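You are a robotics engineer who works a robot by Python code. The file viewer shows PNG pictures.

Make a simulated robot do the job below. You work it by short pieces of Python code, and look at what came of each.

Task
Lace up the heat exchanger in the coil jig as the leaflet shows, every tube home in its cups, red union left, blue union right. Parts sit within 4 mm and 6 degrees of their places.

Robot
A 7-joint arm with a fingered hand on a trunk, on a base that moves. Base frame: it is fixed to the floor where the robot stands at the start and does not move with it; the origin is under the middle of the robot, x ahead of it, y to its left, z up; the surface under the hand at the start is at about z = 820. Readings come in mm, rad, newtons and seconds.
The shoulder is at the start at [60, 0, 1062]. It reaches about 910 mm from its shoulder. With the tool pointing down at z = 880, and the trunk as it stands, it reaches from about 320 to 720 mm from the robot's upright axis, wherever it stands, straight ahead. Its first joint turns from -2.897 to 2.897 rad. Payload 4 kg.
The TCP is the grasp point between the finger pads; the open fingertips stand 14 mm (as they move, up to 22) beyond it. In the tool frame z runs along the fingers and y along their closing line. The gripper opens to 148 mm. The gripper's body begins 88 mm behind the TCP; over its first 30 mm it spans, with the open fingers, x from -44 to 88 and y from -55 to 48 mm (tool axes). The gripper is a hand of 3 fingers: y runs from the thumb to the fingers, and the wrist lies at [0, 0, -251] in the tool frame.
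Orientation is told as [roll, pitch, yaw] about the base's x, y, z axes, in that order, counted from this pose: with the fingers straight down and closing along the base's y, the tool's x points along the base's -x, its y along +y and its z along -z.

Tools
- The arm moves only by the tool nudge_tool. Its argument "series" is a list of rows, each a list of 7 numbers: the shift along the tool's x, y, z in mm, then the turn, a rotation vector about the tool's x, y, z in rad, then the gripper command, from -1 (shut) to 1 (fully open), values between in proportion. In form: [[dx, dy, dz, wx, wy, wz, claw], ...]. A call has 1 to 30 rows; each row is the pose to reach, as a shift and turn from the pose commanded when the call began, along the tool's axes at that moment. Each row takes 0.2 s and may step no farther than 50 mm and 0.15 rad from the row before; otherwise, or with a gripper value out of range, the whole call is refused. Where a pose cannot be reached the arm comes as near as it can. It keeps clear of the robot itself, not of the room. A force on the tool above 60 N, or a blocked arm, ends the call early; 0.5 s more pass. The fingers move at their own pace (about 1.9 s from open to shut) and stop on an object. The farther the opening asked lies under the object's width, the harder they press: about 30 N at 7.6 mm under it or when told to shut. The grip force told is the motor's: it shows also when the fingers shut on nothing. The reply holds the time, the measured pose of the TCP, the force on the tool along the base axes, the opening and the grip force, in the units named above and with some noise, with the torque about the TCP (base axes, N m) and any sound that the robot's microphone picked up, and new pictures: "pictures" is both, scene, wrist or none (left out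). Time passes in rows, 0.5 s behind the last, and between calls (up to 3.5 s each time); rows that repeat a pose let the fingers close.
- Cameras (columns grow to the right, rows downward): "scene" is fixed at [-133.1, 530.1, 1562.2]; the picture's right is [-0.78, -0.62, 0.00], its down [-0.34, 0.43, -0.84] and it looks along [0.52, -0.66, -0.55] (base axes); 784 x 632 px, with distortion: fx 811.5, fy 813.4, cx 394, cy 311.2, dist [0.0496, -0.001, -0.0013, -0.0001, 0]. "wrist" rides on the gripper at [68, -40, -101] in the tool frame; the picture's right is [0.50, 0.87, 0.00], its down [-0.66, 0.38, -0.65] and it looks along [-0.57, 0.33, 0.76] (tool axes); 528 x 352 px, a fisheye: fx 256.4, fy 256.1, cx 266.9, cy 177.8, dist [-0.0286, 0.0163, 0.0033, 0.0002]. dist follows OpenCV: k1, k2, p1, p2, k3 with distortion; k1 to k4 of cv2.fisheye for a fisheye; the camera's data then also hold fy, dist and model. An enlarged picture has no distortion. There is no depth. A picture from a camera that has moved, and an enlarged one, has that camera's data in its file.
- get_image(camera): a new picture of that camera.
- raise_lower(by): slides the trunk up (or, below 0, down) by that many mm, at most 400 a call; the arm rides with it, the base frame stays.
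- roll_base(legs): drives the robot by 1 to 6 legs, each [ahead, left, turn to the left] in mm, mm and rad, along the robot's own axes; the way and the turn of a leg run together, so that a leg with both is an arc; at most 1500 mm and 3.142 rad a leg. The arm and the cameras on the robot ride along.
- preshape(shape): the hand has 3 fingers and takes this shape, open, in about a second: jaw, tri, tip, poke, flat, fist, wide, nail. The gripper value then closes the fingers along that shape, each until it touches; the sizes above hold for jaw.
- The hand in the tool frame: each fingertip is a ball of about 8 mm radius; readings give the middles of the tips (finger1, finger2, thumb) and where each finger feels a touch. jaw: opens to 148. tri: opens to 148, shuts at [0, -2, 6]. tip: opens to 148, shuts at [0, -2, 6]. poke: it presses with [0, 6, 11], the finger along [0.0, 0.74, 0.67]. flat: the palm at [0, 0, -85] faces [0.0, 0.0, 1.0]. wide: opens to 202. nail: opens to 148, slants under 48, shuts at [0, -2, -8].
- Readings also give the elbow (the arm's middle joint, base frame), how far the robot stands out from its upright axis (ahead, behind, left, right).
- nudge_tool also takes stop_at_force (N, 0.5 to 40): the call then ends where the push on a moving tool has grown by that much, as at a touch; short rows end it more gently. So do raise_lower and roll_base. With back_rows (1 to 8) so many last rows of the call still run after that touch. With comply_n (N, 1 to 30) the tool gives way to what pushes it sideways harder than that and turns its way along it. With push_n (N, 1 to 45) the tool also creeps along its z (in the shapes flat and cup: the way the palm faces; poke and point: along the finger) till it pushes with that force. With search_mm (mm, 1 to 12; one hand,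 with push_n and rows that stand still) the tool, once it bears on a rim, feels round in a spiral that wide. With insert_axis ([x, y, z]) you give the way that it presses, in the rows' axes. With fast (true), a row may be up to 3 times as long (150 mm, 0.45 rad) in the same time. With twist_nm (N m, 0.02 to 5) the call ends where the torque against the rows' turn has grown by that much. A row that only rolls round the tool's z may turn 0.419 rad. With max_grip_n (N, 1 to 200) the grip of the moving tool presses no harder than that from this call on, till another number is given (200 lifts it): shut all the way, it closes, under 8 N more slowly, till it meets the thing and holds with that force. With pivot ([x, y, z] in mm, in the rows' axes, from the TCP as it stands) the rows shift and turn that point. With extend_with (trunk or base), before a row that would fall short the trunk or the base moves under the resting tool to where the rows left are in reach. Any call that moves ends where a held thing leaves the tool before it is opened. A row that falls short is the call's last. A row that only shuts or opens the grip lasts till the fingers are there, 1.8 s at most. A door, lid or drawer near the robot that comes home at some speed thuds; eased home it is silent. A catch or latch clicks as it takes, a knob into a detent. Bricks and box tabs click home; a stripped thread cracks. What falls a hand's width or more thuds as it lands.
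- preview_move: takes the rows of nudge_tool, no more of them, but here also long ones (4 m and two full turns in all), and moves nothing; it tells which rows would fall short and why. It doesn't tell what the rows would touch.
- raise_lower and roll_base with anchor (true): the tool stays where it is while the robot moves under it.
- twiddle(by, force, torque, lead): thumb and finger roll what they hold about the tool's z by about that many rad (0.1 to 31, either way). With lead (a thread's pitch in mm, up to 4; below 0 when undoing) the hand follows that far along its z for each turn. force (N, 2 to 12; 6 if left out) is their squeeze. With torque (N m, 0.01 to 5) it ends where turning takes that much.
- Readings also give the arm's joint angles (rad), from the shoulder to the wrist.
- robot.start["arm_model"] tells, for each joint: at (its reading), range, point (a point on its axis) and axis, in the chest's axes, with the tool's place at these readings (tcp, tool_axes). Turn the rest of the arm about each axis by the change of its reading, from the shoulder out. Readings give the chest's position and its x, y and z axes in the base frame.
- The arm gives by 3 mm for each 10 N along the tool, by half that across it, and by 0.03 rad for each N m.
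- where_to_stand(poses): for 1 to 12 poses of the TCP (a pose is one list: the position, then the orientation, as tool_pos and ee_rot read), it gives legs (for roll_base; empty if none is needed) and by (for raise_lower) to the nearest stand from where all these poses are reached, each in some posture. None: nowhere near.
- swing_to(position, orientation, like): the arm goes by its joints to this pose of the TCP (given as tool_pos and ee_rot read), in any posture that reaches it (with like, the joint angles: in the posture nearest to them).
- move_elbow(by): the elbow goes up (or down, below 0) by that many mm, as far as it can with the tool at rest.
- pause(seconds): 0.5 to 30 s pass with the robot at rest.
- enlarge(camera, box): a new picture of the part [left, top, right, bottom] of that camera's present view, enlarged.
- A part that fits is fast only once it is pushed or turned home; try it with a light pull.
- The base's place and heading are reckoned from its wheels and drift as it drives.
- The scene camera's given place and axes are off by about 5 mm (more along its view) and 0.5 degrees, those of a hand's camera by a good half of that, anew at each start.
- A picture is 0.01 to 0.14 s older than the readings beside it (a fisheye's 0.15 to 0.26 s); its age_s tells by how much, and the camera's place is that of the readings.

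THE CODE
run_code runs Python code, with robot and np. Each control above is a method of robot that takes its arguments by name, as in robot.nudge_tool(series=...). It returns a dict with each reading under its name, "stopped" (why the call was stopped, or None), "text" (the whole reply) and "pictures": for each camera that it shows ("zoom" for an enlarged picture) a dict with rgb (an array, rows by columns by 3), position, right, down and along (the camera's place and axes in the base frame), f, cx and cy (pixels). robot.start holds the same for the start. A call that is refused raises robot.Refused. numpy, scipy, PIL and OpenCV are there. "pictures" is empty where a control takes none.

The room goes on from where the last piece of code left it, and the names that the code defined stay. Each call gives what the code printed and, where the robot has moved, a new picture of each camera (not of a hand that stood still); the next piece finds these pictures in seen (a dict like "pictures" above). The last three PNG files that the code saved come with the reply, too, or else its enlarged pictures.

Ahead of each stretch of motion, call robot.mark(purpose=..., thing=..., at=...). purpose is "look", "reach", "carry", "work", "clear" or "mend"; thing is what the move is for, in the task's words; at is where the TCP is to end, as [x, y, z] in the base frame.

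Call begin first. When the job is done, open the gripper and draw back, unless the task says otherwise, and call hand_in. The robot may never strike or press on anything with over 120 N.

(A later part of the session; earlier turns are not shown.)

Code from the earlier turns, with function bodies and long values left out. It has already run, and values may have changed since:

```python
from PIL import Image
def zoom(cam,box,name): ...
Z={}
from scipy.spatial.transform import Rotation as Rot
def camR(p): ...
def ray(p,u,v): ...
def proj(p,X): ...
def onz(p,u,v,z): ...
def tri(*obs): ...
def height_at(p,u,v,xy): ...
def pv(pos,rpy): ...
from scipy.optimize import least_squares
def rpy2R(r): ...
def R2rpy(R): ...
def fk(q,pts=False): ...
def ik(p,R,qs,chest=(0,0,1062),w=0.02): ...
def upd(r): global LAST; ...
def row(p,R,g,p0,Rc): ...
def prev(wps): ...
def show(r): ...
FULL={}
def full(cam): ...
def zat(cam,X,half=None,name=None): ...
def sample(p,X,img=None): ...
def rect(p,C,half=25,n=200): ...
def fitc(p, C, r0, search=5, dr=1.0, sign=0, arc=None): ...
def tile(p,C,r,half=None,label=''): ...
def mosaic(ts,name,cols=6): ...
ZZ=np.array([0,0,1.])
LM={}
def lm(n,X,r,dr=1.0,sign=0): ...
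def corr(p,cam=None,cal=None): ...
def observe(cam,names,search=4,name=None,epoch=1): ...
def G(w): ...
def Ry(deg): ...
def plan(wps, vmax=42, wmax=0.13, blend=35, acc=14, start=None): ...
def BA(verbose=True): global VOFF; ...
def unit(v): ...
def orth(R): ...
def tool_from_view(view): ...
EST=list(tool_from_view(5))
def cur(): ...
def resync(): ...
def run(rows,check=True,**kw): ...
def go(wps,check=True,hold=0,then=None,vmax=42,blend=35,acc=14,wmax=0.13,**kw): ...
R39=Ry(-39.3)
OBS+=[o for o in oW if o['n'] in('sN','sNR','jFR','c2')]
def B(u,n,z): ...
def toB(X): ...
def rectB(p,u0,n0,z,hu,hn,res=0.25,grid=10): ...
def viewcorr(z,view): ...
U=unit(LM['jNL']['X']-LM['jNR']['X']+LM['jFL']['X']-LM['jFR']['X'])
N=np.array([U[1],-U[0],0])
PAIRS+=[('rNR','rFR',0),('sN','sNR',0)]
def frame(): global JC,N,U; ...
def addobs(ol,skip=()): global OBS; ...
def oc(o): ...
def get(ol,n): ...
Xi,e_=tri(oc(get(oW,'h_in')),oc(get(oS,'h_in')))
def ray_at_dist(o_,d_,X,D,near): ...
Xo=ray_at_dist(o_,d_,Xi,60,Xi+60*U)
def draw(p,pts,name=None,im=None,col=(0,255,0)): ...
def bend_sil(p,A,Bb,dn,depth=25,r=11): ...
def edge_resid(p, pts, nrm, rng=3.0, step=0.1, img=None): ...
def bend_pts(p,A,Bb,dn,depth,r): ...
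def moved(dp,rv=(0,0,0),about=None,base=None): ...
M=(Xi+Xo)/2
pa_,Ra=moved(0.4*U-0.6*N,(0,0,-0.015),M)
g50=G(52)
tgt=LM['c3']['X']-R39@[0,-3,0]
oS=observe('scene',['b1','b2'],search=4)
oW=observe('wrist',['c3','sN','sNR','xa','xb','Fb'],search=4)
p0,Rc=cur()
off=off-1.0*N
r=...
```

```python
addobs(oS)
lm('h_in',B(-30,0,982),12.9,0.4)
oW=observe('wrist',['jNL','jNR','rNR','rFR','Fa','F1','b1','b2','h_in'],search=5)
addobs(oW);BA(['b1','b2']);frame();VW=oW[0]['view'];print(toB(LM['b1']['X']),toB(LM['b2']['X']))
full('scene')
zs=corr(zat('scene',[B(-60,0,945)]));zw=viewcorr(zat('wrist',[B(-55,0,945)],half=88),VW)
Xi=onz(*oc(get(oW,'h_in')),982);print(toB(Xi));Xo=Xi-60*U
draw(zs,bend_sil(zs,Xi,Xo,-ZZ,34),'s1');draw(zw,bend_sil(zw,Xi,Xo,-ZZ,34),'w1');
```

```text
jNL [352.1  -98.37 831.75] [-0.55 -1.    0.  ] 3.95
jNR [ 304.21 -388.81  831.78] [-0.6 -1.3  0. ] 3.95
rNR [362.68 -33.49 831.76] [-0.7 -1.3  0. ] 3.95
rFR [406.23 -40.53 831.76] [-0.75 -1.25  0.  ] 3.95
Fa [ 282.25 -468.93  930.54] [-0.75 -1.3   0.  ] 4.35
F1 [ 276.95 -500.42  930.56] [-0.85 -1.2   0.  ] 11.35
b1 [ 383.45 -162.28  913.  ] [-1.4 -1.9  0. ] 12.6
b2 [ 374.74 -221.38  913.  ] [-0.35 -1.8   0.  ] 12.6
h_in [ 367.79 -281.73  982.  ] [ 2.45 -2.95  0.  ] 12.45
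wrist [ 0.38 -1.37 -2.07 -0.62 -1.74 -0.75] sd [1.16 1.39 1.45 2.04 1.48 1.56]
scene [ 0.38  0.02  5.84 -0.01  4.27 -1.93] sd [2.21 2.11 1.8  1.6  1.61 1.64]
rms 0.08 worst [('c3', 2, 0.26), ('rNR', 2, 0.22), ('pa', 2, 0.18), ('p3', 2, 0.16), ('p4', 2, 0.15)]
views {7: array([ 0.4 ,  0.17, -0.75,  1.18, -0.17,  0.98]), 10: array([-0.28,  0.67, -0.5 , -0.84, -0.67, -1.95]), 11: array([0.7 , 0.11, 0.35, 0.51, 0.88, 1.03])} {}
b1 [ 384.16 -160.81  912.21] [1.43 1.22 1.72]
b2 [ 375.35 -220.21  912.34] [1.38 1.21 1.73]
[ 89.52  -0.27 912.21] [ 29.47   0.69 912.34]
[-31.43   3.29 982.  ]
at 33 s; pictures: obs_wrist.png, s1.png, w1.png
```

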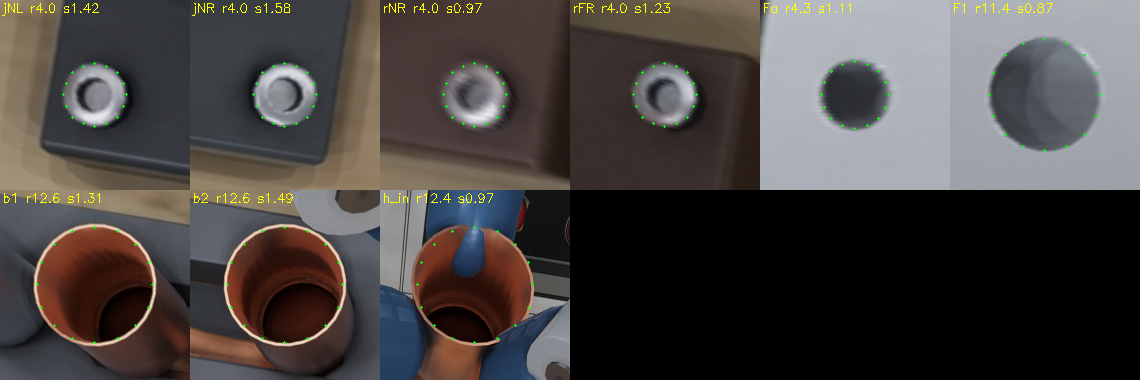

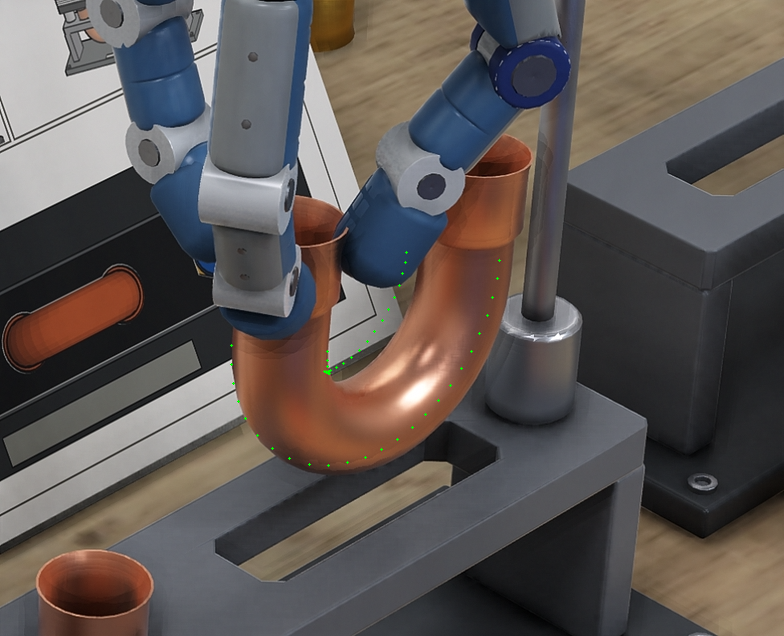

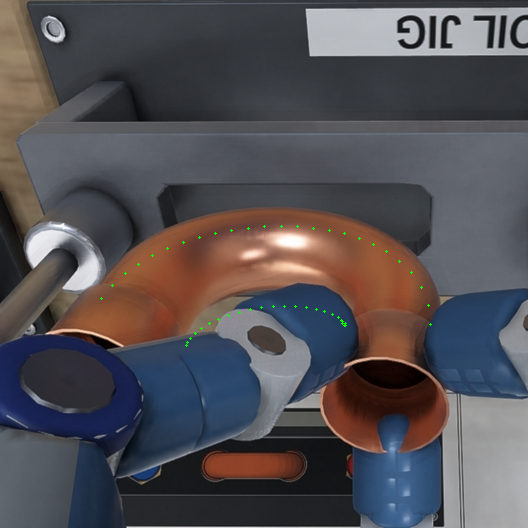

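```python
def bend_line(depth=34):
    t=np.linspace(0,np.pi,200);arc=np.stack([30*np.cos(t),0*t,-depth-30*np.sin(t)],1)
    s=np.linspace(0,depth,70)
    return np.vstack([np.stack([30+0*s,0*s,-s],1),arc,np.stack([-30+0*s,0*s,-s[::-1]],1)])
BF=lambda: np.array([U,-N,ZZ]).T   # right-handed bench axes: u, -n, z
def fit_bend(sil,rims,M0,R0_,depth=34,fitdepth=False):
    def res(x):
        R=Rot.from_rotvec(x[3:6]).as_matrix()@R0_;M=M0+x[:3];L=bend_line(depth+x[6])@R.T+M;out=[x[6]/(2 if fitdepth else 0.3)*0.3]
        for p,u,v in sil:
            o,d=ray(p,u,v);D=L-o;out.append(np.linalg.norm(D-np.outer(D@d,d),axis=1).min()-11)
        for p,u,v,s in rims:
            o,d=ray(p,u,v);C=M+s*30*R[:,0];X=o+d*((C-o)@R[:,2])/(d@R[:,2]);out.append(np.linalg.norm(X-C)-13.1)
        return np.array(out)
    r=least_squares(res,np.zeros(7),loss='soft_l1',f_scale=0.3,x_scale=[1,1,1,.02,.02,.02,1]);x=r.x
    print('res',r.fun,'depth',depth+x[6]);return M0+x[:3],Rot.from_rotvec(x[3:6]).as_matrix()@R0_
sil=[(zs,*a) for a in [(232,350),(236,395),(262,445),(325,474),(390,457),(450,410),(490,350),(510,280),(513,250),(332,340),(375,360),(410,310),(428,270)]]+[(zw,*a) for a in [(150,243),(210,215),(280,207),(350,220),(410,256),(436,300)]]
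rims=[(zs,*a,-1) for a in [(531,153),(500,136),(490,176)]]+[(zs,*a,1) for a in [(320,199),(315,246)]]+[(zw,*a,1) for a in [(322,405),(447,412),(385,359),(370,450)]]+[(zw,*a,-1) for a in [(62,329),(90,333),(122,348)]]
M,Rb=fit_bend(sil,rims,B(-60,0,981),BF())
print(toB(M),toB(M+30*Rb[:,0]),toB(M-30*Rb[:,0]),'bottom',toB(M-64*Rb[:,2]),Rot.from_matrix(BF().T@Rb).as_rotvec()*1000)
for z_,nm in((zs,'s1'),(zw,'w1')): draw(z_,bend_sil(z_,M+30*Rb[:,0],M-30*Rb[:,0],-Rb[:,2],34),nm)
```

```text
res [-1.51 -0.14 -0.04  0.11 -0.12 -0.74 -0.41 -0.03 -0.02 -0.09  0.71 -0.57 -0.93 -2.64 -1.32 -0.04  0.38 -0.12 -0.54 -0.22 -0.39 -2.57 -0.13  0.26  0.05 -0.89  0.51 -0.43
 -0.38  0.25  0.03 -0.09] depth 32.49341822024173
[-61.55   0.77 980.69] [-31.67   2.55 982.68] [-91.43  -1.01 978.7 ] bottom [-57.16  -1.66 916.88] [ 40.05 -67.55 -58.14]
at 33 s; pictures: s1.png, w1.png
```

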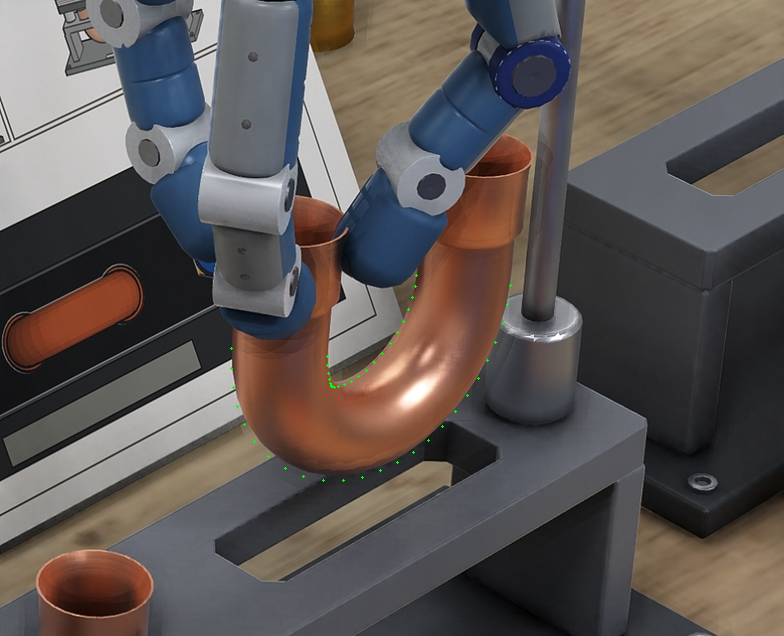

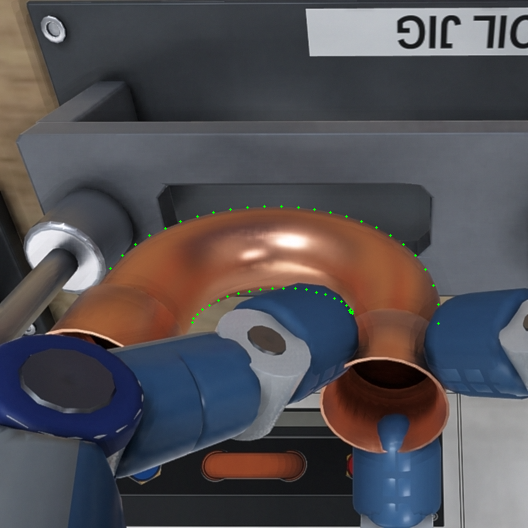

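```python
def refine_bend(views,M,Rb,rims,depth=32,its=3):
    for it in range(its):
        sil=[]
        for z_,idx in views:
            S,Nn=bend_pts(z_,M+30*Rb[:,0],M-30*Rb[:,0],-Rb[:,2],depth,11);t,g=edge_resid(z_,S,Nn,rng=1.6 if it==0 else 0.9)
            for k in idx:
                if abs(t[k])<(1.55 if it==0 else 0.85): sil.append((z_,*proj(z_,S[k]+t[k]*Nn[k])[0]))
        import io,contextlib
        with contextlib.redirect_stdout(io.StringIO()) as f_: M,Rb=fit_bend(sil,rims,M,Rb,depth)
    print(f_.getvalue());return M,Rb
M,Rb=refine_bend([(zs,list(range(0,50))),(zw,list(range(5,48,2)))],M,Rb,rims)
print(toB(M),toB(M+30*Rb[:,0]),toB(M-30*Rb[:,0]),'bottom',toB(M-62*Rb[:,2]),Rot.from_matrix(BF().T@Rb).as_rotvec()*1000)
for z_,nm in((zs,'s1'),(zw,'w1')): draw(z_,bend_sil(z_,M+30*Rb[:,0],M-30*Rb[:,0],-Rb[:,2],32),nm)
```

```text
res [-0.31  0.04 -0.14 -0.04 -0.06 -0.13 -0.18 -0.12 -0.09 -0.   -0.2  -0.1  -0.31 -0.19 -0.02 -0.18  0.08 -0.07  0.07 -0.16  0.06 -0.15  0.15 -0.14  0.13 -0.13  0.12 -0.22
  0.   -0.2  -0.01 -0.09 -0.03  0.01 -0.06 -0.09 -0.03 -0.1  -0.   -0.02 -0.18  0.15 -0.16  0.02 -0.13 -0.11 -0.2  -0.03 -0.07  0.04 -0.14 -0.35 -0.34 -0.14 -0.03 -0.03
  0.38 -0.8   0.4   0.51 -0.38 -0.77 -0.76 -0.65 -0.75 -0.74 -0.05  0.44  0.38 -0.16 -0.26 -0.11  0.16  0.06 -1.21 -0.2   0.19  1.47 -0.04 -0.56 -0.1  -0.2   0.21 -0.26
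 -0.68] depth 31.685627969015375

[-60.55   0.3  981.3 ] [-30.7    2.02 983.72] [-90.41  -1.41 978.87] bottom [-55.34  -3.43 919.63] [ 62.7  -82.63 -54.82]
at 33 s; pictures: s1.png, w1.png
```

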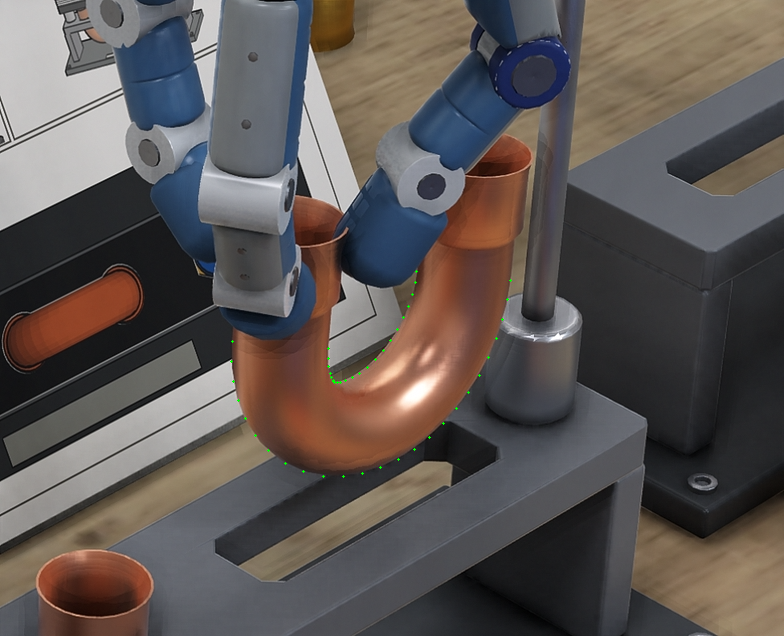

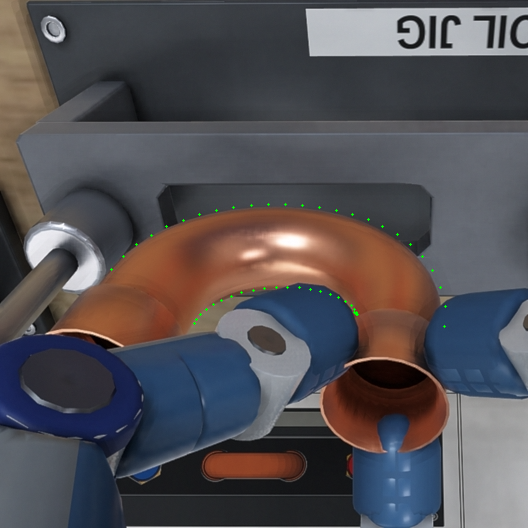

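```python
M=B(-61,0.5,981);Rb=BF()@Rot.from_rotvec([0.05,-0.074,-0.056]).as_matrix()
rv=Rot.from_matrix(BF()@Rb.T).as_rotvec()
pa_,Ra=moved(B(-60.2,0,981)-M,rv,M)
r=go([(pa_-[0,0,5],Ra,-1),(pa_-[0,0,69.5],Ra,-1)],vmax=8,wmax=0.05,acc=4,blend=2,hold=2,stop_at_force=7)
print(r['text'])
```

```text
{'stopped': None, 't': 37.6, 'tool_pos': [363.9, -277.1, 910.0], 'ee_rot': [-0.038, -0.079, -0.634], 'wrist_force': [0.3, -0.7, 0.9], 'moment': [0.05, 0.03, -0.03], 'finger_gap': 24.4, 'grip_force': 24.6, 'joint angles': [-0.143, 0.202, -0.321, 2.257, -0.01, 0.641, -1.1], 'elbow': [126.1, -201.1, 1384.0], 'chest position': [-35.2, -206.3, 1062.4]}
t: 37.6
tool_pos: [363.9, -277.1, 910.0]
ee_rot: [-0.038, -0.079, -0.634]
wrist_force: [0.3, -0.7, 0.9]
mean force: [-0.17, -0.26, 0.92]
moment: [0.05, 0.03, -0.03]
finger_gap: 24.4
grip_force: 24.6
shape: jaw
fingertips: [[13.1, 8.1, 5.3], [-16.4, 9.7, 5.5], [0.6, -17.8, 5.3]]
touch: [[8.4, 6.0, 4.3], [-13.6, 7.4, 5.0], [-0.9, -13.8, 4.9]]
joint angles: [-0.143, 0.202, -0.321, 2.257, -0.01, 0.641, -1.1]
elbow: [126.1, -201.1, 1384.0]
joints allow a turn about the tool's z of: [5.236, -2.094]
trunk travel left (down, up): [-497.0, 93.0]
robot x, y, heading: [-36.9, -202.3, -0.001]
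stands out: [462.0, 319.0, 317.0, 315.0]
chest position: [-35.2, -206.3, 1062.4]
chest axes: [[1.0, -0.0008, 0.0], [0.0008, 1.0, 0.0], [0.0, 0.0, 1.0]]
at 38 s; pictures: scene, wrist
```

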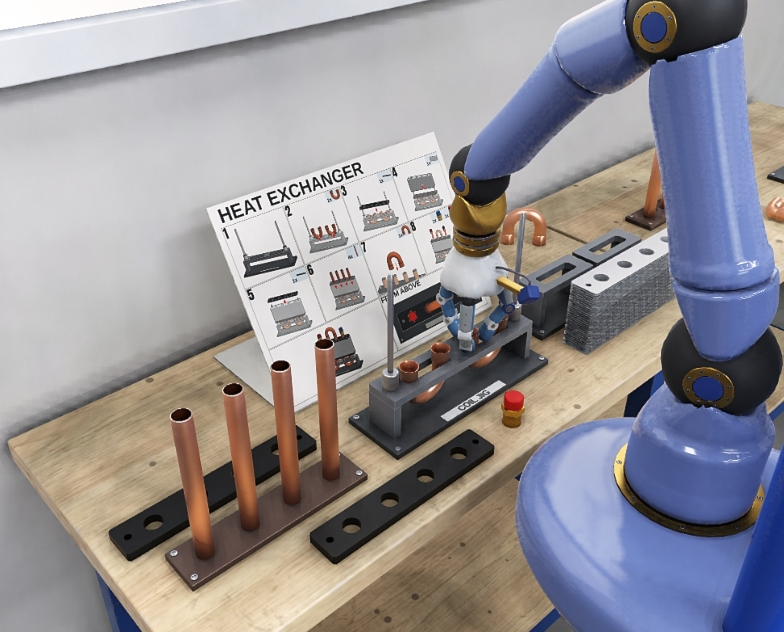

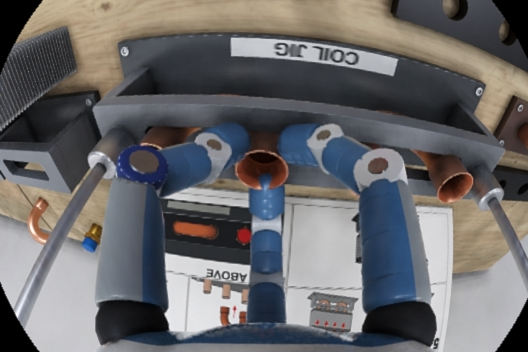

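```python
full('scene')
zt=corr(zat('scene',[B(185,-101,832)],half=110))
zp=LM['p1']['X'][2];print(zp,toB(LM['pa']['X']),toB(LM['pb']['X']))
a=rectB(zt,185,-101,zp,150,45);a=(255*(a/255.)**0.6).astype(np.uint8)
zr=corr(zat('scene',[B(395,60,832)],half=120))
b=rectB(zr,395,62,zp,150,45);b=(255*(b/255.)**0.6).astype(np.uint8)
zf=corr(zat('scene',[B(-352,-50,900)],half=80))
c=rectB(zf,-352,-50,LM['F1']['X'][2],150,45)
Image.fromarray(np.vstack([a,b,c])).save('r.png')
```

```text
832.3025156174552 [  63.1  -101.67  832.37] [ 307.12 -101.63  832.14]
at 38 s; pictures: r.png
```

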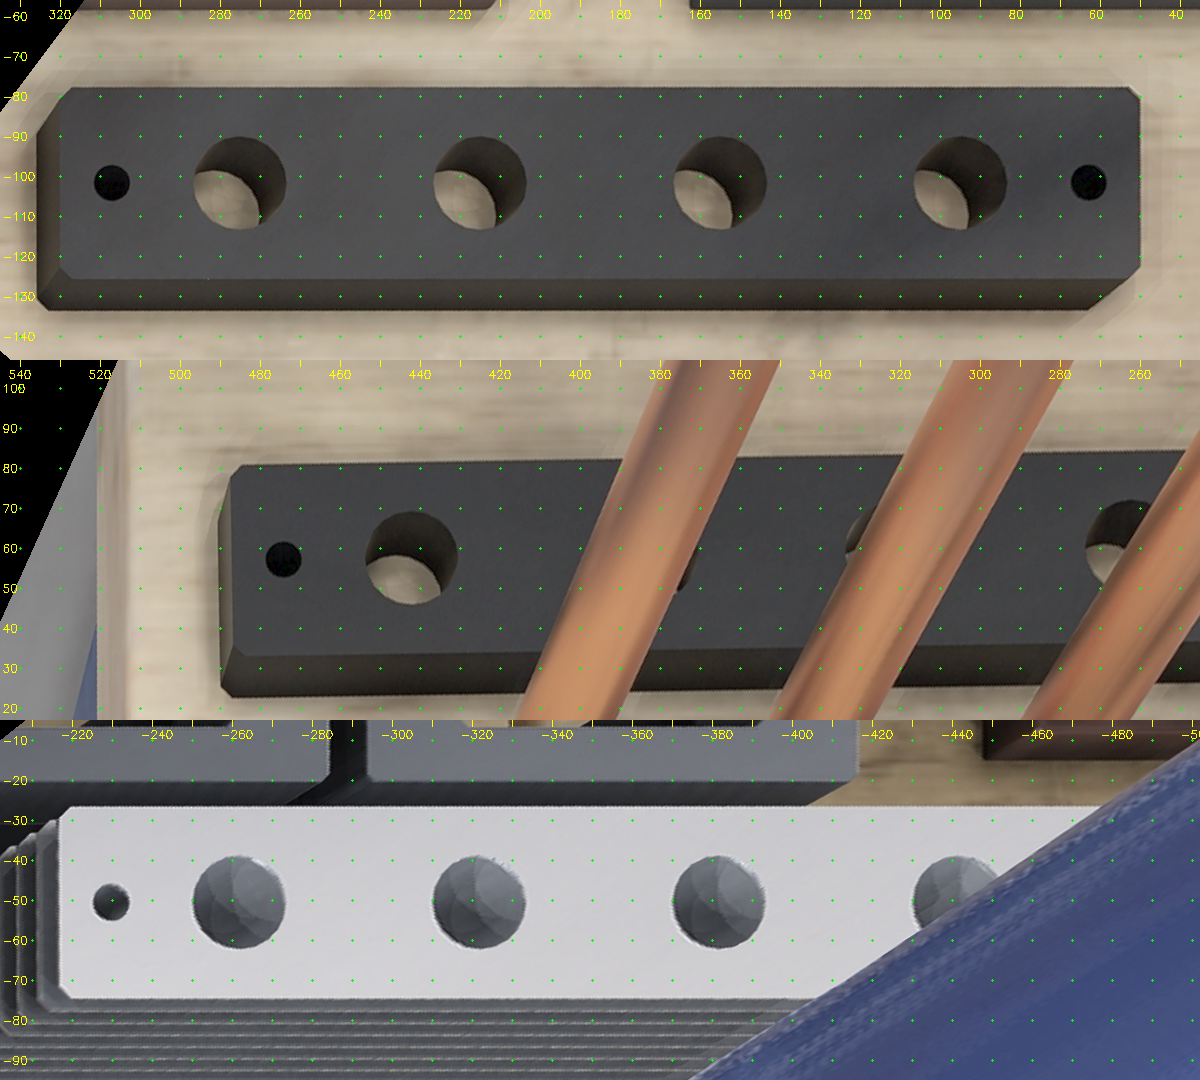

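```python
p0,Rc=cur()
robot.mark(purpose='clear',thing='second lower return bend',at=list(p0+[0,0,40]))
r=run([[0,0,0,0,0,0,g50]],check=False)
R39=Ry(-30-np.degrees(np.arctan2(U[0],U[1]))-0.25)
tgt=B(186.8,-111.8,835)
robot.mark(purpose='reach',thing='lower end plate',at=list(tgt))
r=go([(p0+[0,0,60],Rc,g50),(B(10,-115,975),R39,G(60)),(B(186.8,-111.8,955),R39,G(96)),(B(186.8,-111.8,850),R39,G(96))],vmax=38,acc=10,blend=30,hold=2)
print(r['fingertips'])
```

```text
{'stopped': None, 't': 39.3, 'tool_pos': [364.9, -277.0, 911.1], 'ee_rot': [-0.038, -0.077, -0.632], 'wrist_force': [1.1, -0.8, 4.5], 'moment': [0.12, 0.05, -0.02], 'finger_gap': 53.4, 'grip_force': 0.0, 'joint angles': [-0.143, 0.201, -0.321, 2.255, -0.01, 0.642, -1.101], 'elbow': [125.7, -200.5, 1386.3], 'chest position': [-35.3, -206.3, 1062.4]}
{'stopped': None, 't': 43.1, 'tool_pos': [291.3, -47.5, 848.2], 'ee_rot': [0.0, 0.0, -0.686], 'wrist_force': [-0.4, -0.4, 0.1], 'moment': [-0.01, 0.0, -0.02], 'finger_gap': 95.3, 'grip_force': 0.1, 'joint angles': [-0.503, 0.3, 0.035, 2.388, -0.028, 0.454, -0.323], 'elbow': [141.2, -138.9, 1378.3], 'chest position': [-35.2, -206.2, 1062.6]}
[[48.0, 28.6, 6.5], [-47.5, 28.1, 6.4], [0.0, -56.5, 5.5]]
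at 43 s; pictures: scene, wrist
```

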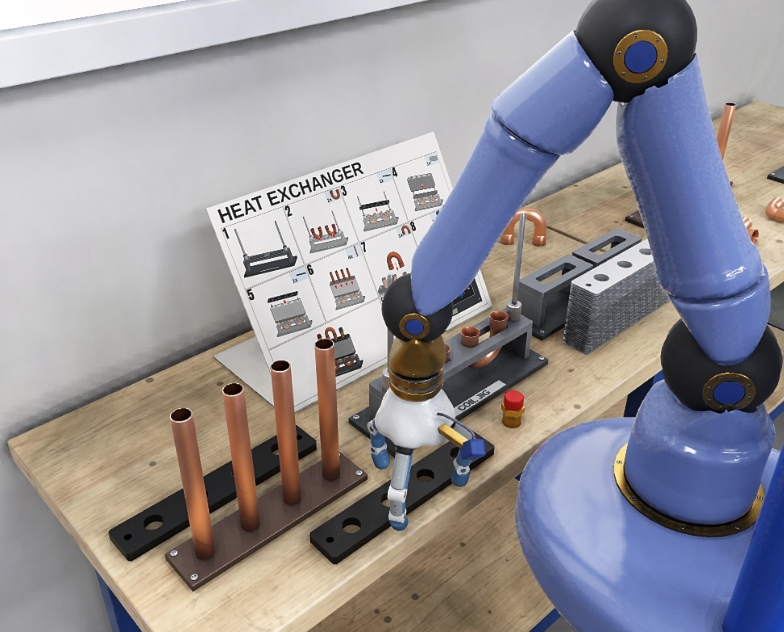

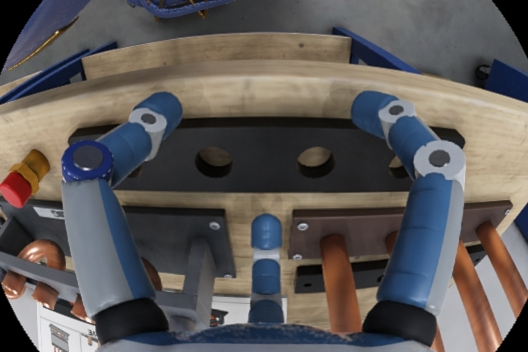

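```python
lm('b3',B(-30,0,912.3),12.9,0.3);lm('b4',B(-90,0,912.3),12.9,0.3)
lm('rNL',LM['rNR']['X']+235*U,4,0.5,-1)
lm('red',(271,-245,864),10.5,1.5)
oS=observe('scene',['b3','b4','rNL','red'],search=5)
for o in oS: print(o['n'],toB(onz(*oc(o),LM[o['n']]['X'][2])))
oW=observe('wrist',['p2','p3','jNL','jFL','rNR','rFR','rNL','red'],search=4)
addobs(oS);addobs(oW);BA(['red']);frame();VW=oW[0]['view']
pv_,Rv=tool_from_view(VW);print(toB(pv_),R2rpy(Rv)*1000,toB(EST[0]),R2rpy(EST[1])*1000,toB(LM['red']['X']))
```

```text
b3 [ 365.72 -278.53  912.3 ] [0.7  0.25 0.  ] 12.65
b4 [ 356.03 -337.69  912.3 ] [0.75 0.3  0.  ] 12.6
rNL [400.98 198.94 831.7 ] [-0.15 -0.7   0.  ] 3.95
red [ 271.25 -248.45  864.  ] [ 0.25 -3.45  0.  ] 12.0
b3 [-29.64   0.65 912.3 ]
b4 [-89.58   0.69 912.3 ]
rNL [447.23 -42.06 831.7 ]
red [-15.29 -97.45 864.  ]
p2 [295.46 -79.31 832.25] [0.75 0.45 0.  ] 11.6
p3 [305.27 -19.95 832.21] [0.8 0.6 0. ] 11.65
jNL [353.41 -97.1  831.72] [1.1  0.25 0.  ] 4.0
jFL [ 436.56 -110.71  831.72] [1.35 0.1  0.  ] 3.95
rNR [364.28 -31.69 831.7 ] [1.3  0.55 0.  ] 4.0
rFR [408.03 -38.83 831.7 ] [1.5 0.5 0. ] 4.0
rNL [403.08 201.64 831.7 ] [1.95 2.   0.  ] 3.95
red [ 271.6  -249.35  864.  ] [ 0.6  -4.35  0.  ] 12.2
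wrist [ 0.46 -1.28 -1.99 -0.85 -1.98 -0.66] sd [1.15 1.38 1.44 1.71 1.3  1.33]
scene [-0.02  0.19  5.63  0.28  4.34 -1.45] sd [1.94 2.02 1.73 1.42 1.45 1.3 ]
rms 0.077 worst [('c3', 2, 0.26), ('rNR', 2, 0.25), ('pa', 2, 0.18), ('p3', 2, 0.18), ('p1', 2, 0.16)]
views {10: array([-0.23,  0.69, -0.56, -0.97, -0.65, -1.77]), 11: array([0.77, 0.21, 0.32, 0.3 , 1.  , 1.32]), 13: array([-0.41, -0.26,  0.26,  0.91, -0.19, -1.11])} {}
red [ 271.11 -247.57  864.65] [1.3  1.42 1.82]
[ 186.58 -110.64  847.67] [  -0.12   -2.08 -684.87] [ 186.58 -112.2   850.  ] [   0.    0. -691.] [-14.65 -98.05 864.65]
at 43 s; pictures: obs_scene.png, obs_wrist.png
```

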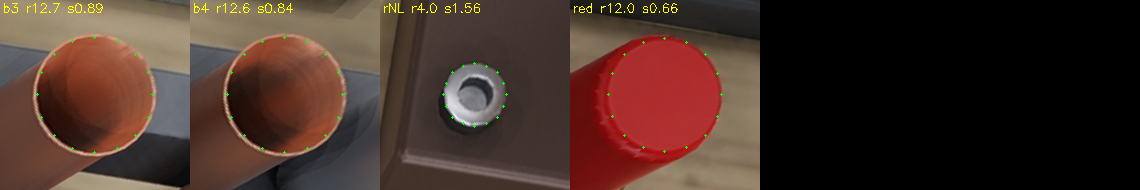

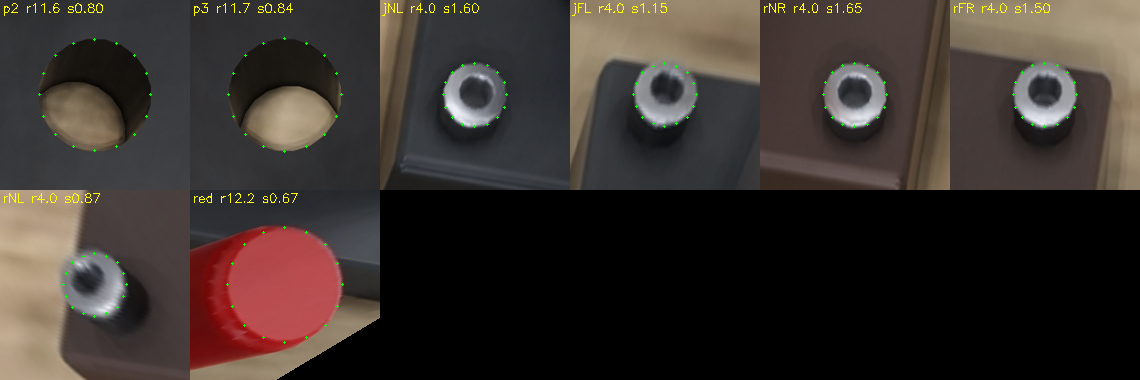

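```python
EST[0],EST[1]=pv_,Rv
Rp=Ry(-30-np.degrees(np.arctan2(U[0],U[1])))
r=go([(B(186.3,-111.8,842),Rp,G(92)),(B(186.3,-111.8,833.5),Rp,G(92))],vmax=3,acc=3,blend=1,stop_at_force=3)
print(r['text'])
```

```text
{'stopped': "stopped in row 6: the force on the tool changed by as much as was asked; the commanded pose now lies on the row's line, as far along as the tool got", 't': 45.2, 'tool_pos': [289.6, -48.4, 834.9], 'ee_rot': [0.001, -0.004, -0.694], 'wrist_force': [0.6, -0.3, 1.0], 'moment': [0.04, -0.01, -0.01], 'finger_gap': 92.0, 'grip_force': 0.1, 'joint angles': [-0.506, 0.339, 0.033, 2.395, -0.03, 0.408, -0.312], 'elbow': [151.9, -133.1, 1366.8], 'chest position': [-35.2, -206.2, 1062.6]}

t: 45.2
tool_pos: [289.6, -48.4, 834.9]
ee_rot: [0.001, -0.004, -0.694]
wrist_force: [0.6, -0.3, 1.0]
moment: [0.04, -0.01, -0.01]
finger_gap: 92.0
grip_force: 0.1
shape: jaw
fingertips: [[46.1, 26.9, 5.7], [-47.1, 26.2, 6.2], [-0.2, -53.9, 6.4]]
touch: [[48.5, 27.5, 14.4], -, -]
joint angles: [-0.506, 0.339, 0.033, 2.395, -0.03, 0.408, -0.312]
elbow: [151.9, -133.1, 1366.8]
joints allow a turn about the tool's z of: [4.363, -3.84]
trunk travel left (down, up): [-498.0, 92.0]
robot x, y, heading: [-36.9, -202.3, -0.001]
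stands out: [405.0, 319.0, 317.0, 315.0]
chest position: [-35.2, -206.2, 1062.6]
chest axes: [[1.0, -0.0008, 0.0], [0.0008, 1.0, -0.0001], [0.0, 0.0001, 1.0]]
stopped in row 6: the force on the tool changed by as much as was asked; the commanded pose now lies on the row's line, as far along as the tool got
at 45 s; pictures: scene, wrist
```

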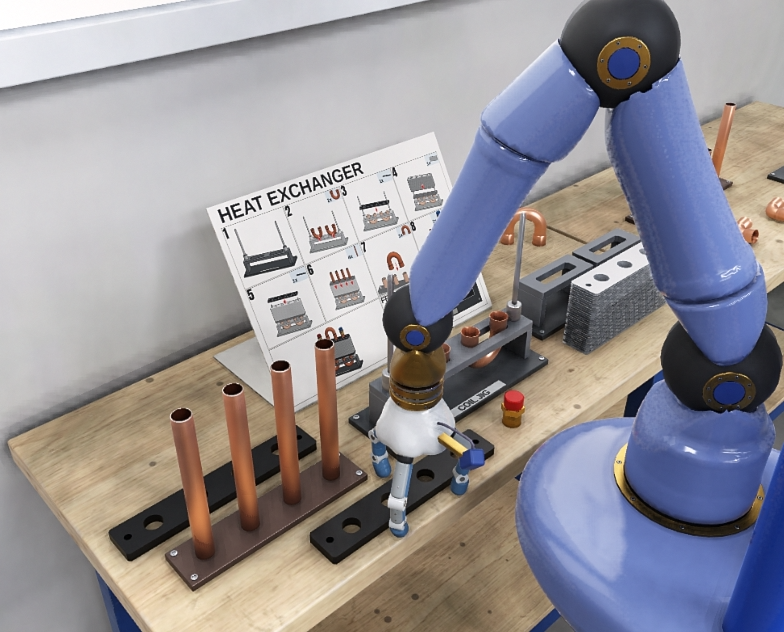

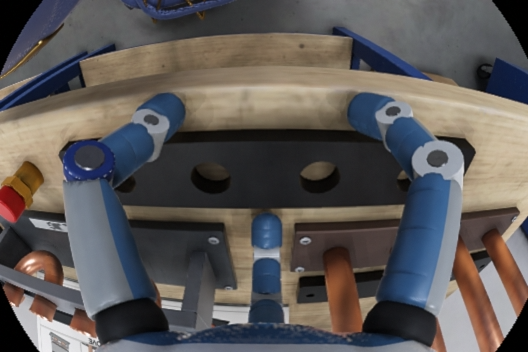

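```python
r=run([[0,0,-0.3,0,0,0,-1],[0,0,-0.3,0,0,0,-1],[0,0,-0.3,0,0,0,-1],[0,0,-0.3,0,0,0,-1]],check=False,max_grip_n=30)
print(r['fingertips'],r.get('touch'))
```

```text
{'stopped': None, 't': 47.5, 'tool_pos': [288.5, -47.0, 837.1], 'ee_rot': [0.003, 0.002, -0.693], 'wrist_force': [-0.7, 0.7, 3.0], 'moment': [0.13, 0.03, 0.0], 'finger_gap': 60.6, 'grip_force': 0.1, 'joint angles': [-0.501, 0.337, 0.037, 2.393, -0.024, 0.41, -0.319], 'elbow': [151.9, -133.4, 1370.2], 'chest position': [-35.3, -206.1, 1062.6]}
[[31.4, 17.0, 7.2], [-38.5, 22.2, 6.4], [0.1, -38.1, 5.9]] [[27.7, 18.8, 12.8], [-31.6, 17.9, 6.5], None]
at 48 s; pictures: scene, wrist
```

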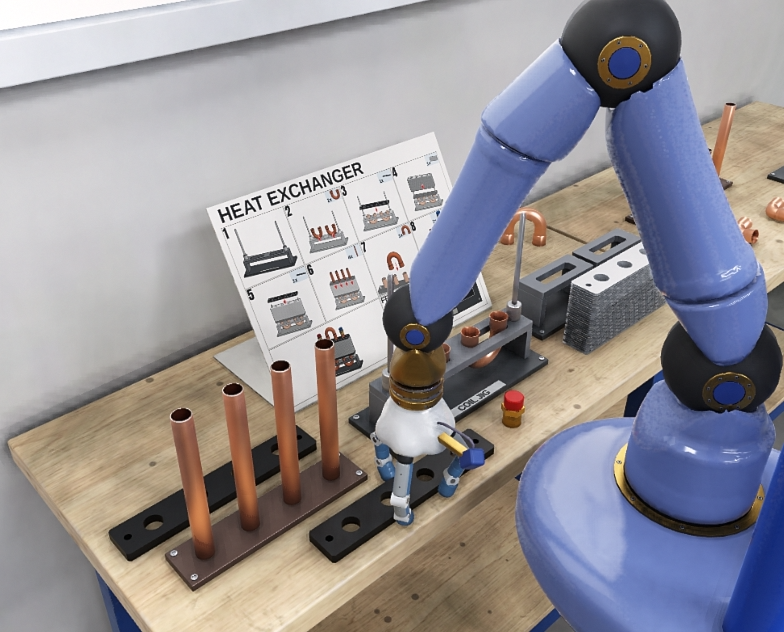

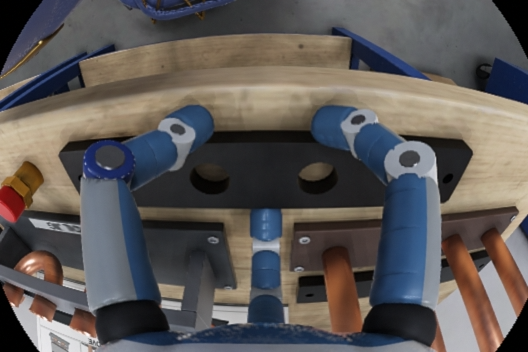

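```python
r=upd(robot.pause(seconds=0.8));show(r)
print(r['fingertips'],r.get('touch'))
full('wrist');full('scene');zat('wrist',[B(185,-110,830)],half=110,name='w1');zat('scene',[B(185,-110,840)],name='s1');
```

```text
{'stopped': None, 't': 51.5, 'tool_pos': [289.1, -47.3, 835.5], 'ee_rot': [-0.002, -0.001, -0.703], 'wrist_force': [-1.8, 0.9, 0.2], 'moment': [0.0, 0.0, -0.2], 'finger_gap': 38.2, 'grip_force': 30.5, 'joint angles': [-0.51, 0.34, 0.031, 2.395, -0.03, 0.407, -0.305], 'elbow': [149.7, -130.0, 1368.8], 'chest position': [-35.3, -206.1, 1062.6]}
[[5.1, -10.4, 3.4], [-43.5, 20.8, 4.4], [0.2, -18.5, 0.5]] [[1.2, -10.4, 2.9], [-40.6, 18.1, 5.4], None]
at 51 s; pictures: scene, wrist, w1.png, s1.png
```

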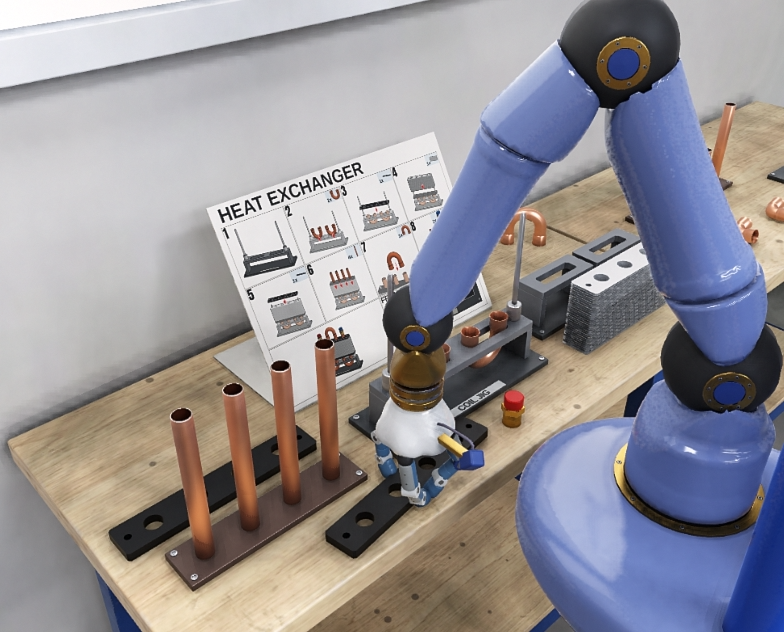

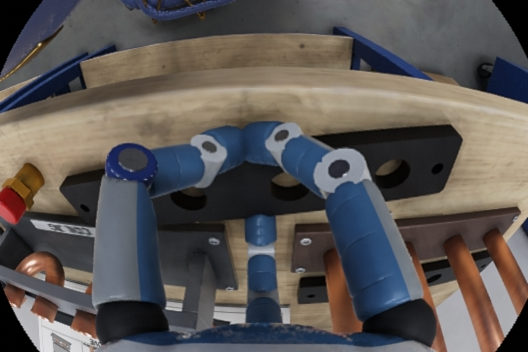

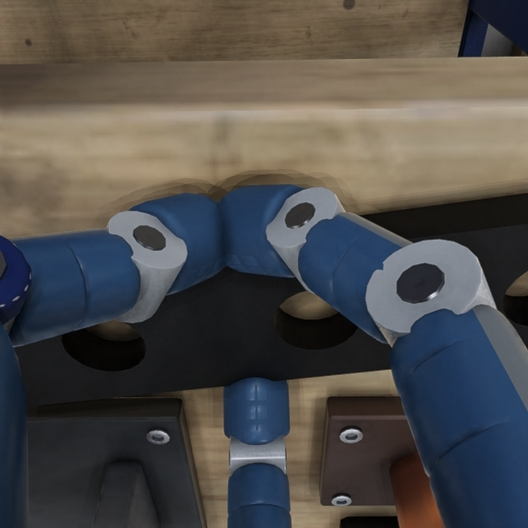

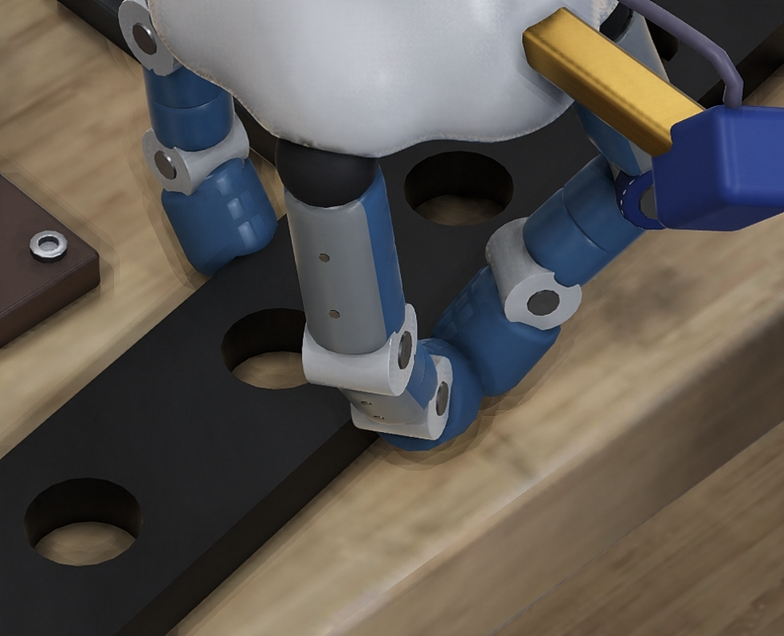

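```python
OBS_keep=OBS
def plate_lms(pref,C,ax,z,sign=0):
    for nm,s,r_ in (('a',-122,4.45),('1',-90,11.55),('2',-30,11.55),('3',30,11.55),('4',90,11.55),('b',122,4.45)):
        X=np.array(C,float)+s*np.array(ax);X[2]=z;lm(pref+nm,X,r_,0.25,sign)
sc=corr(FULL['scene'],'scene')
Xb=onz(sc,346,534,832.3);X4=onz(sc,365,518,832.3);print(toB(Xb),toB(X4))
wc=corr(FULL['wrist'],'wrist');Xb=onz(wc,437,169,832.3);Xa=onz(wc,83,207,832.3);print(toB(Xa),toB(Xb))
plate_lms('h_',(Xa+Xb)/2,unit(Xb-Xa),832.25)
oS=observe('scene',['h_b','h_4','h_3','h_2'],search=7)
for o in oS: print(o['n'],toB(onz(*oc(o),832.25)))
```

```text
[ 288.26 -107.82  832.3 ] [ 256.4  -104.23  832.3 ]
[ 46.86 -76.23 832.3 ] [ 290.5  -109.66  832.3 ]
h_b [309.38  54.1  832.25] [ 0.1  -0.35  0.  ] 4.4
h_4 [308.61  22.01 832.25] [ 0.2  -0.45  0.  ] 11.35
h_3 [307.49 -37.87 832.25] [ 0.7  -0.35  0.  ] 11.25
h_2 [306.11 -98.2  832.25] [ 0.95 -0.7   0.  ] 11.4
h_b [ 289.22 -109.37  832.25]
h_4 [ 257.43 -104.91  832.25]
h_3 [198.17 -96.28 832.25]
h_2 [138.42 -87.82 832.25]
at 51 s; pictures: obs_scene.png
```

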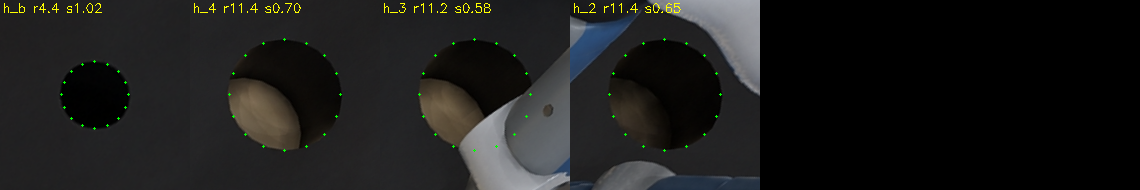

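```python
p0,Rc=cur()
pa_,Ra=moved(-14*N,(0,0,-np.radians(8)))
robot.mark(purpose='mend',thing='lower end plate',at=list(pa_))
r=go([(pa_,Ra,-1)],vmax=8,wmax=0.04,acc=4,stop_at_force=15)
g96=G(96)
r=run([[0,0,0,0,0,0,g96]],check=False)
BANG=np.degrees(np.arctan2(U[0],U[1]));R99=Ry(-90-BANG)
p0,Rc=cur()
r=go([(p0+[0,0,22],Rc,g96),(B(170,-97,862),R99,g96)],hold=2,blend=10)
```

```text
{'stopped': None, 't': 53.2, 'tool_pos': [276.6, -46.0, 834.8], 'ee_rot': [0.001, -0.003, -0.833], 'wrist_force': [-0.4, 0.7, 0.1], 'moment': [-0.02, -0.1, 0.05], 'finger_gap': 37.8, 'grip_force': 30.5, 'joint angles': [-0.569, 0.321, -0.002, 2.433, -0.005, 0.387, -0.166], 'elbow': [145.3, -131.8, 1371.2], 'chest position': [-35.2, -206.1, 1062.6]}
{'stopped': None, 't': 56.2, 'tool_pos': [276.5, -46.2, 834.9], 'ee_rot': [0.001, 0.0, -0.834], 'wrist_force': [-0.4, 0.1, 0.1], 'moment': [0.02, 0.01, 0.02], 'finger_gap': 97.1, 'grip_force': 0.0, 'joint angles': [-0.564, 0.321, 0.002, 2.431, -0.002, 0.389, -0.171], 'elbow': [145.3, -131.8, 1371.2], 'chest position': [-35.2, -206.2, 1062.6]}
{'stopped': None, 't': 58.9, 'tool_pos': [301.4, -65.1, 862.0], 'ee_rot': [-0.011, 0.004, -1.734], 'wrist_force': [-0.1, 0.1, 0.1], 'moment': [0.0, -0.01, 0.04], 'finger_gap': 97.0, 'grip_force': 0.0, 'joint angles': [-0.639, 0.271, -0.19, 2.37, 0.12, 0.513, 0.51], 'elbow': [128.9, -137.8, 1379.8], 'chest position': [-35.1, -206.1, 1062.6]}
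at 59 s; pictures: scene, wrist
```

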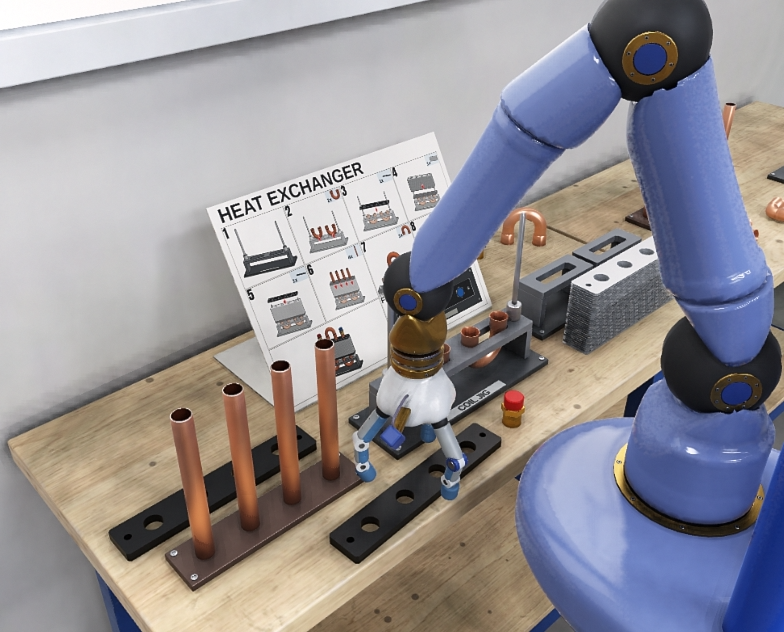

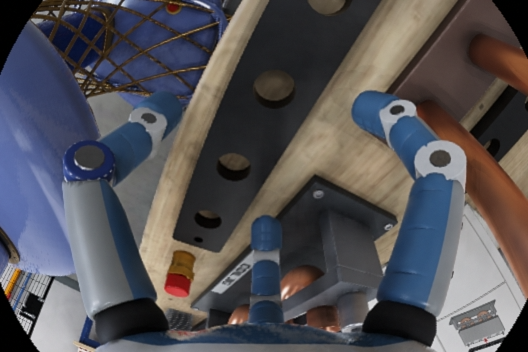

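```python
sc=corr(full('scene'),'scene');wc=corr(full('wrist'),'wrist')
Xb=onz(sc,349,539,832.3);Xa=onz(sc,489,439,832.3);print(toB(Xa),toB(Xb))
plate_lms('q',(Xa+Xb)/2,unit(Xb-Xa),832.25)
PAIRS+=[('q1','q2',60),('q2','q3',60),('q3','q4',60),('qa','q1',32),('qb','q4',32),('qa','pa',0)]
oS=observe('scene',['qb','q4','q3','q1','qa'],search=5)
oW=observe('wrist',['qa','q1','q2','q3','jNL','jFL'],search=5)
addobs(oS);addobs(oW);BA(False);frame();VW=oW[0]['view']
for n in('qa','q1','q2','q3','q4','qb'): print(n,toB(LM[n]['X']))
pv_,Rv=tool_from_view(VW);print(toB(pv_),R2rpy(Rv)*1000,toB(EST[0]),R2rpy(EST[1])*1000)
```

```text
[  46.05 -110.22  832.3 ] [ 290.38 -115.78  832.3 ]
qb [301.62  55.99 832.25] [-1.6 -0.1  0. ] 4.5
q4 [298.78  24.21 832.25] [ 0.05 -0.2   0.  ] 11.6
q3 [293.56 -35.65 832.25] [ 3.25 -0.65  0.  ] 11.55
q1 [ 278.74 -154.12  832.25] [ 5.25 -0.3   0.  ] 11.5
qa [ 272.2  -189.2   832.25] [ 3.2 -3.7  0. ] 4.15
qa [ 273.5  -185.8   832.25] [ 4.5 -0.3  0. ] 3.95
q1 [ 268.69 -157.82  832.25] [-4.8 -4.   0. ] 11.2
q2 [287.25 -95.46 832.25] [ 5.35 -1.05  0.  ] 11.1
q3 [295.01 -35.15 832.25] [ 4.7  -0.15  0.  ] 11.7
jNL [354.57 -97.49 831.79] [ 1.85 -0.3   0.  ] 4.0
jFL [ 438.26 -111.52  831.76] [ 2.65 -0.8   0.  ] 4.0
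wrist [ 0.36 -0.63 -1.52 -1.72 -2.15 -0.76] sd [0.75 1.21 1.33 1.54 1.22 1.25]
scene [-0.34  0.06  6.51  0.88  4.18 -0.61] sd [1.67 1.85 1.43 1.28 1.36 1.18]
rms 0.818 worst [('q1', 15, 6.39), ('q1', 16, 4.32), ('qa', 15, 2.89), ('c3', 2, 0.26), ('rNR', 2, 0.26)]
views {11: array([0.8 , 0.33, 0.24, 0.2 , 1.  , 1.79]), 13: array([-0.39,  0.07,  0.32,  0.98, -0.37, -0.66]), 16: array([-0.33, -0.58,  0.75, -0.35,  0.37, -2.7 ])} {}
qa [  46.92 -106.74  832.84]
q1 [  78.32 -112.97  832.96]
q2 [ 138.13 -108.17  832.94]
q3 [ 198.12 -110.48  832.84]
q4 [ 257.95 -115.12  832.82]
qb [ 289.85 -117.54  832.84]
[170.48 -98.19 861.6 ] [   -9.29     1.33 -1731.21] [170.03 -98.15 862.  ] [    0.       0.   -1734.24]
at 59 s; pictures: obs_scene.png, obs_wrist.png
```

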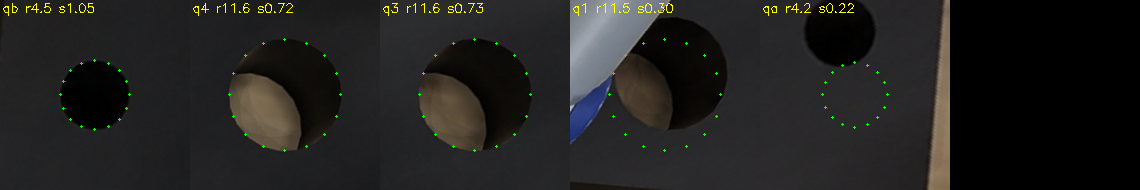

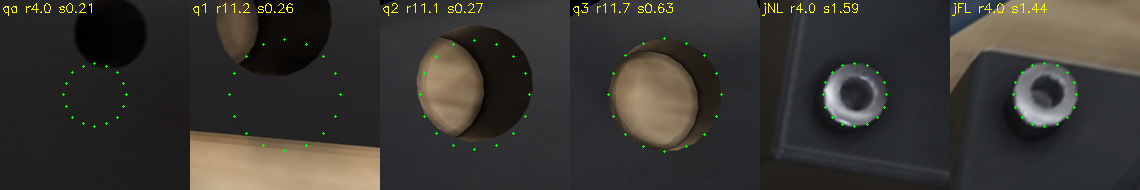

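```python
OBS=[o for o in OBS if o['view'] not in(15,16)]
X3=onz(*oc(get(oS,'q3')),832.3);Xb=onz(*oc(get(oS,'qb')),832.3);ax=unit(Xb-X3)
plate_lms('q',X3-30*ax,ax,832.25)
oS=observe('scene',['qb','q4','q3','q1','qa'],search=3)
oW=observe('wrist',['qa','q1','q2','q3','jNL','jFL'],search=4)
addobs(oS);addobs(oW);BA(False);frame();VW=oW[0]['view']
for n in('qa','q1','q2','q3','q4','qb'): print(n,toB(LM[n]['X']))
pv_,Rv=tool_from_view(VW);print(toB(pv_),R2rpy(Rv)*1000,toB(EST[0]),R2rpy(EST[1])*1000)
```

```text
qb [302.94  55.41 832.25] [ 0.   -0.05  0.  ] 4.5
q4 [300.13  23.63 832.25] [0.   0.05 0.  ] 11.6
q3 [294.9  -36.29 832.25] [ 0.05 -0.1   0.  ] 11.55
q1 [ 284.4  -155.87  832.25] [ 0.1  -0.15  0.  ] 11.55
qa [ 281.69 -187.9   832.25] [ 0.2 -0.3  0. ] 4.45
qa [ 281.54 -189.    832.25] [ 0.05 -1.4   0.  ] 4.5
q1 [ 284.4  -156.72  832.25] [ 0.1 -1.   0. ] 11.65
q2 [289.88 -96.4  832.25] [ 0.3  -0.45  0.  ] 11.7
q3 [295.2  -36.09 832.25] [0.35 0.1  0.  ] 11.7
jNL [354.56 -98.16 832.17] [ 0.75 -0.65  0.  ] 4.0
jFL [ 438.26 -112.27  832.17] [ 1.55 -1.15  0.  ] 4.0
wrist [ 0.41 -0.62 -1.53 -1.11 -2.38 -0.81] sd [0.75 1.21 1.33 1.49 1.21 1.24]
scene [-0.6   0.22  6.37  0.89  4.39 -0.79] sd [1.65 1.83 1.38 1.23 1.35 1.16]
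rms 0.074 worst [('rNR', 2, 0.27), ('c3', 2, 0.26), ('p3', 2, 0.17), ('pa', 2, 0.16), ('p4', 2, 0.15)]
views {11: array([0.82, 0.29, 0.29, 0.03, 1.11, 1.78]), 13: array([-0.32, -0.05,  0.33,  0.67, -0.41, -0.69]), 18: array([-0.33, -0.34,  0.54,  1.14, -0.07, -2.61])} {}
qa [ 46.55 -98.83 832.65]
q1 [  78.47 -101.31  832.62]
q2 [ 138.31 -105.8   832.6 ]
q3 [ 198.14 -110.46  832.59]
q4 [ 257.97 -115.04  832.57]
qb [ 289.86 -117.5   832.59]
[170.53 -98.22 861.8 ] [  -10.27     2.49 -1731.57] [170.01 -98.07 862.  ] [    0.       0.   -1734.24]
at 59 s; pictures: obs_scene.png, obs_wrist.png
```

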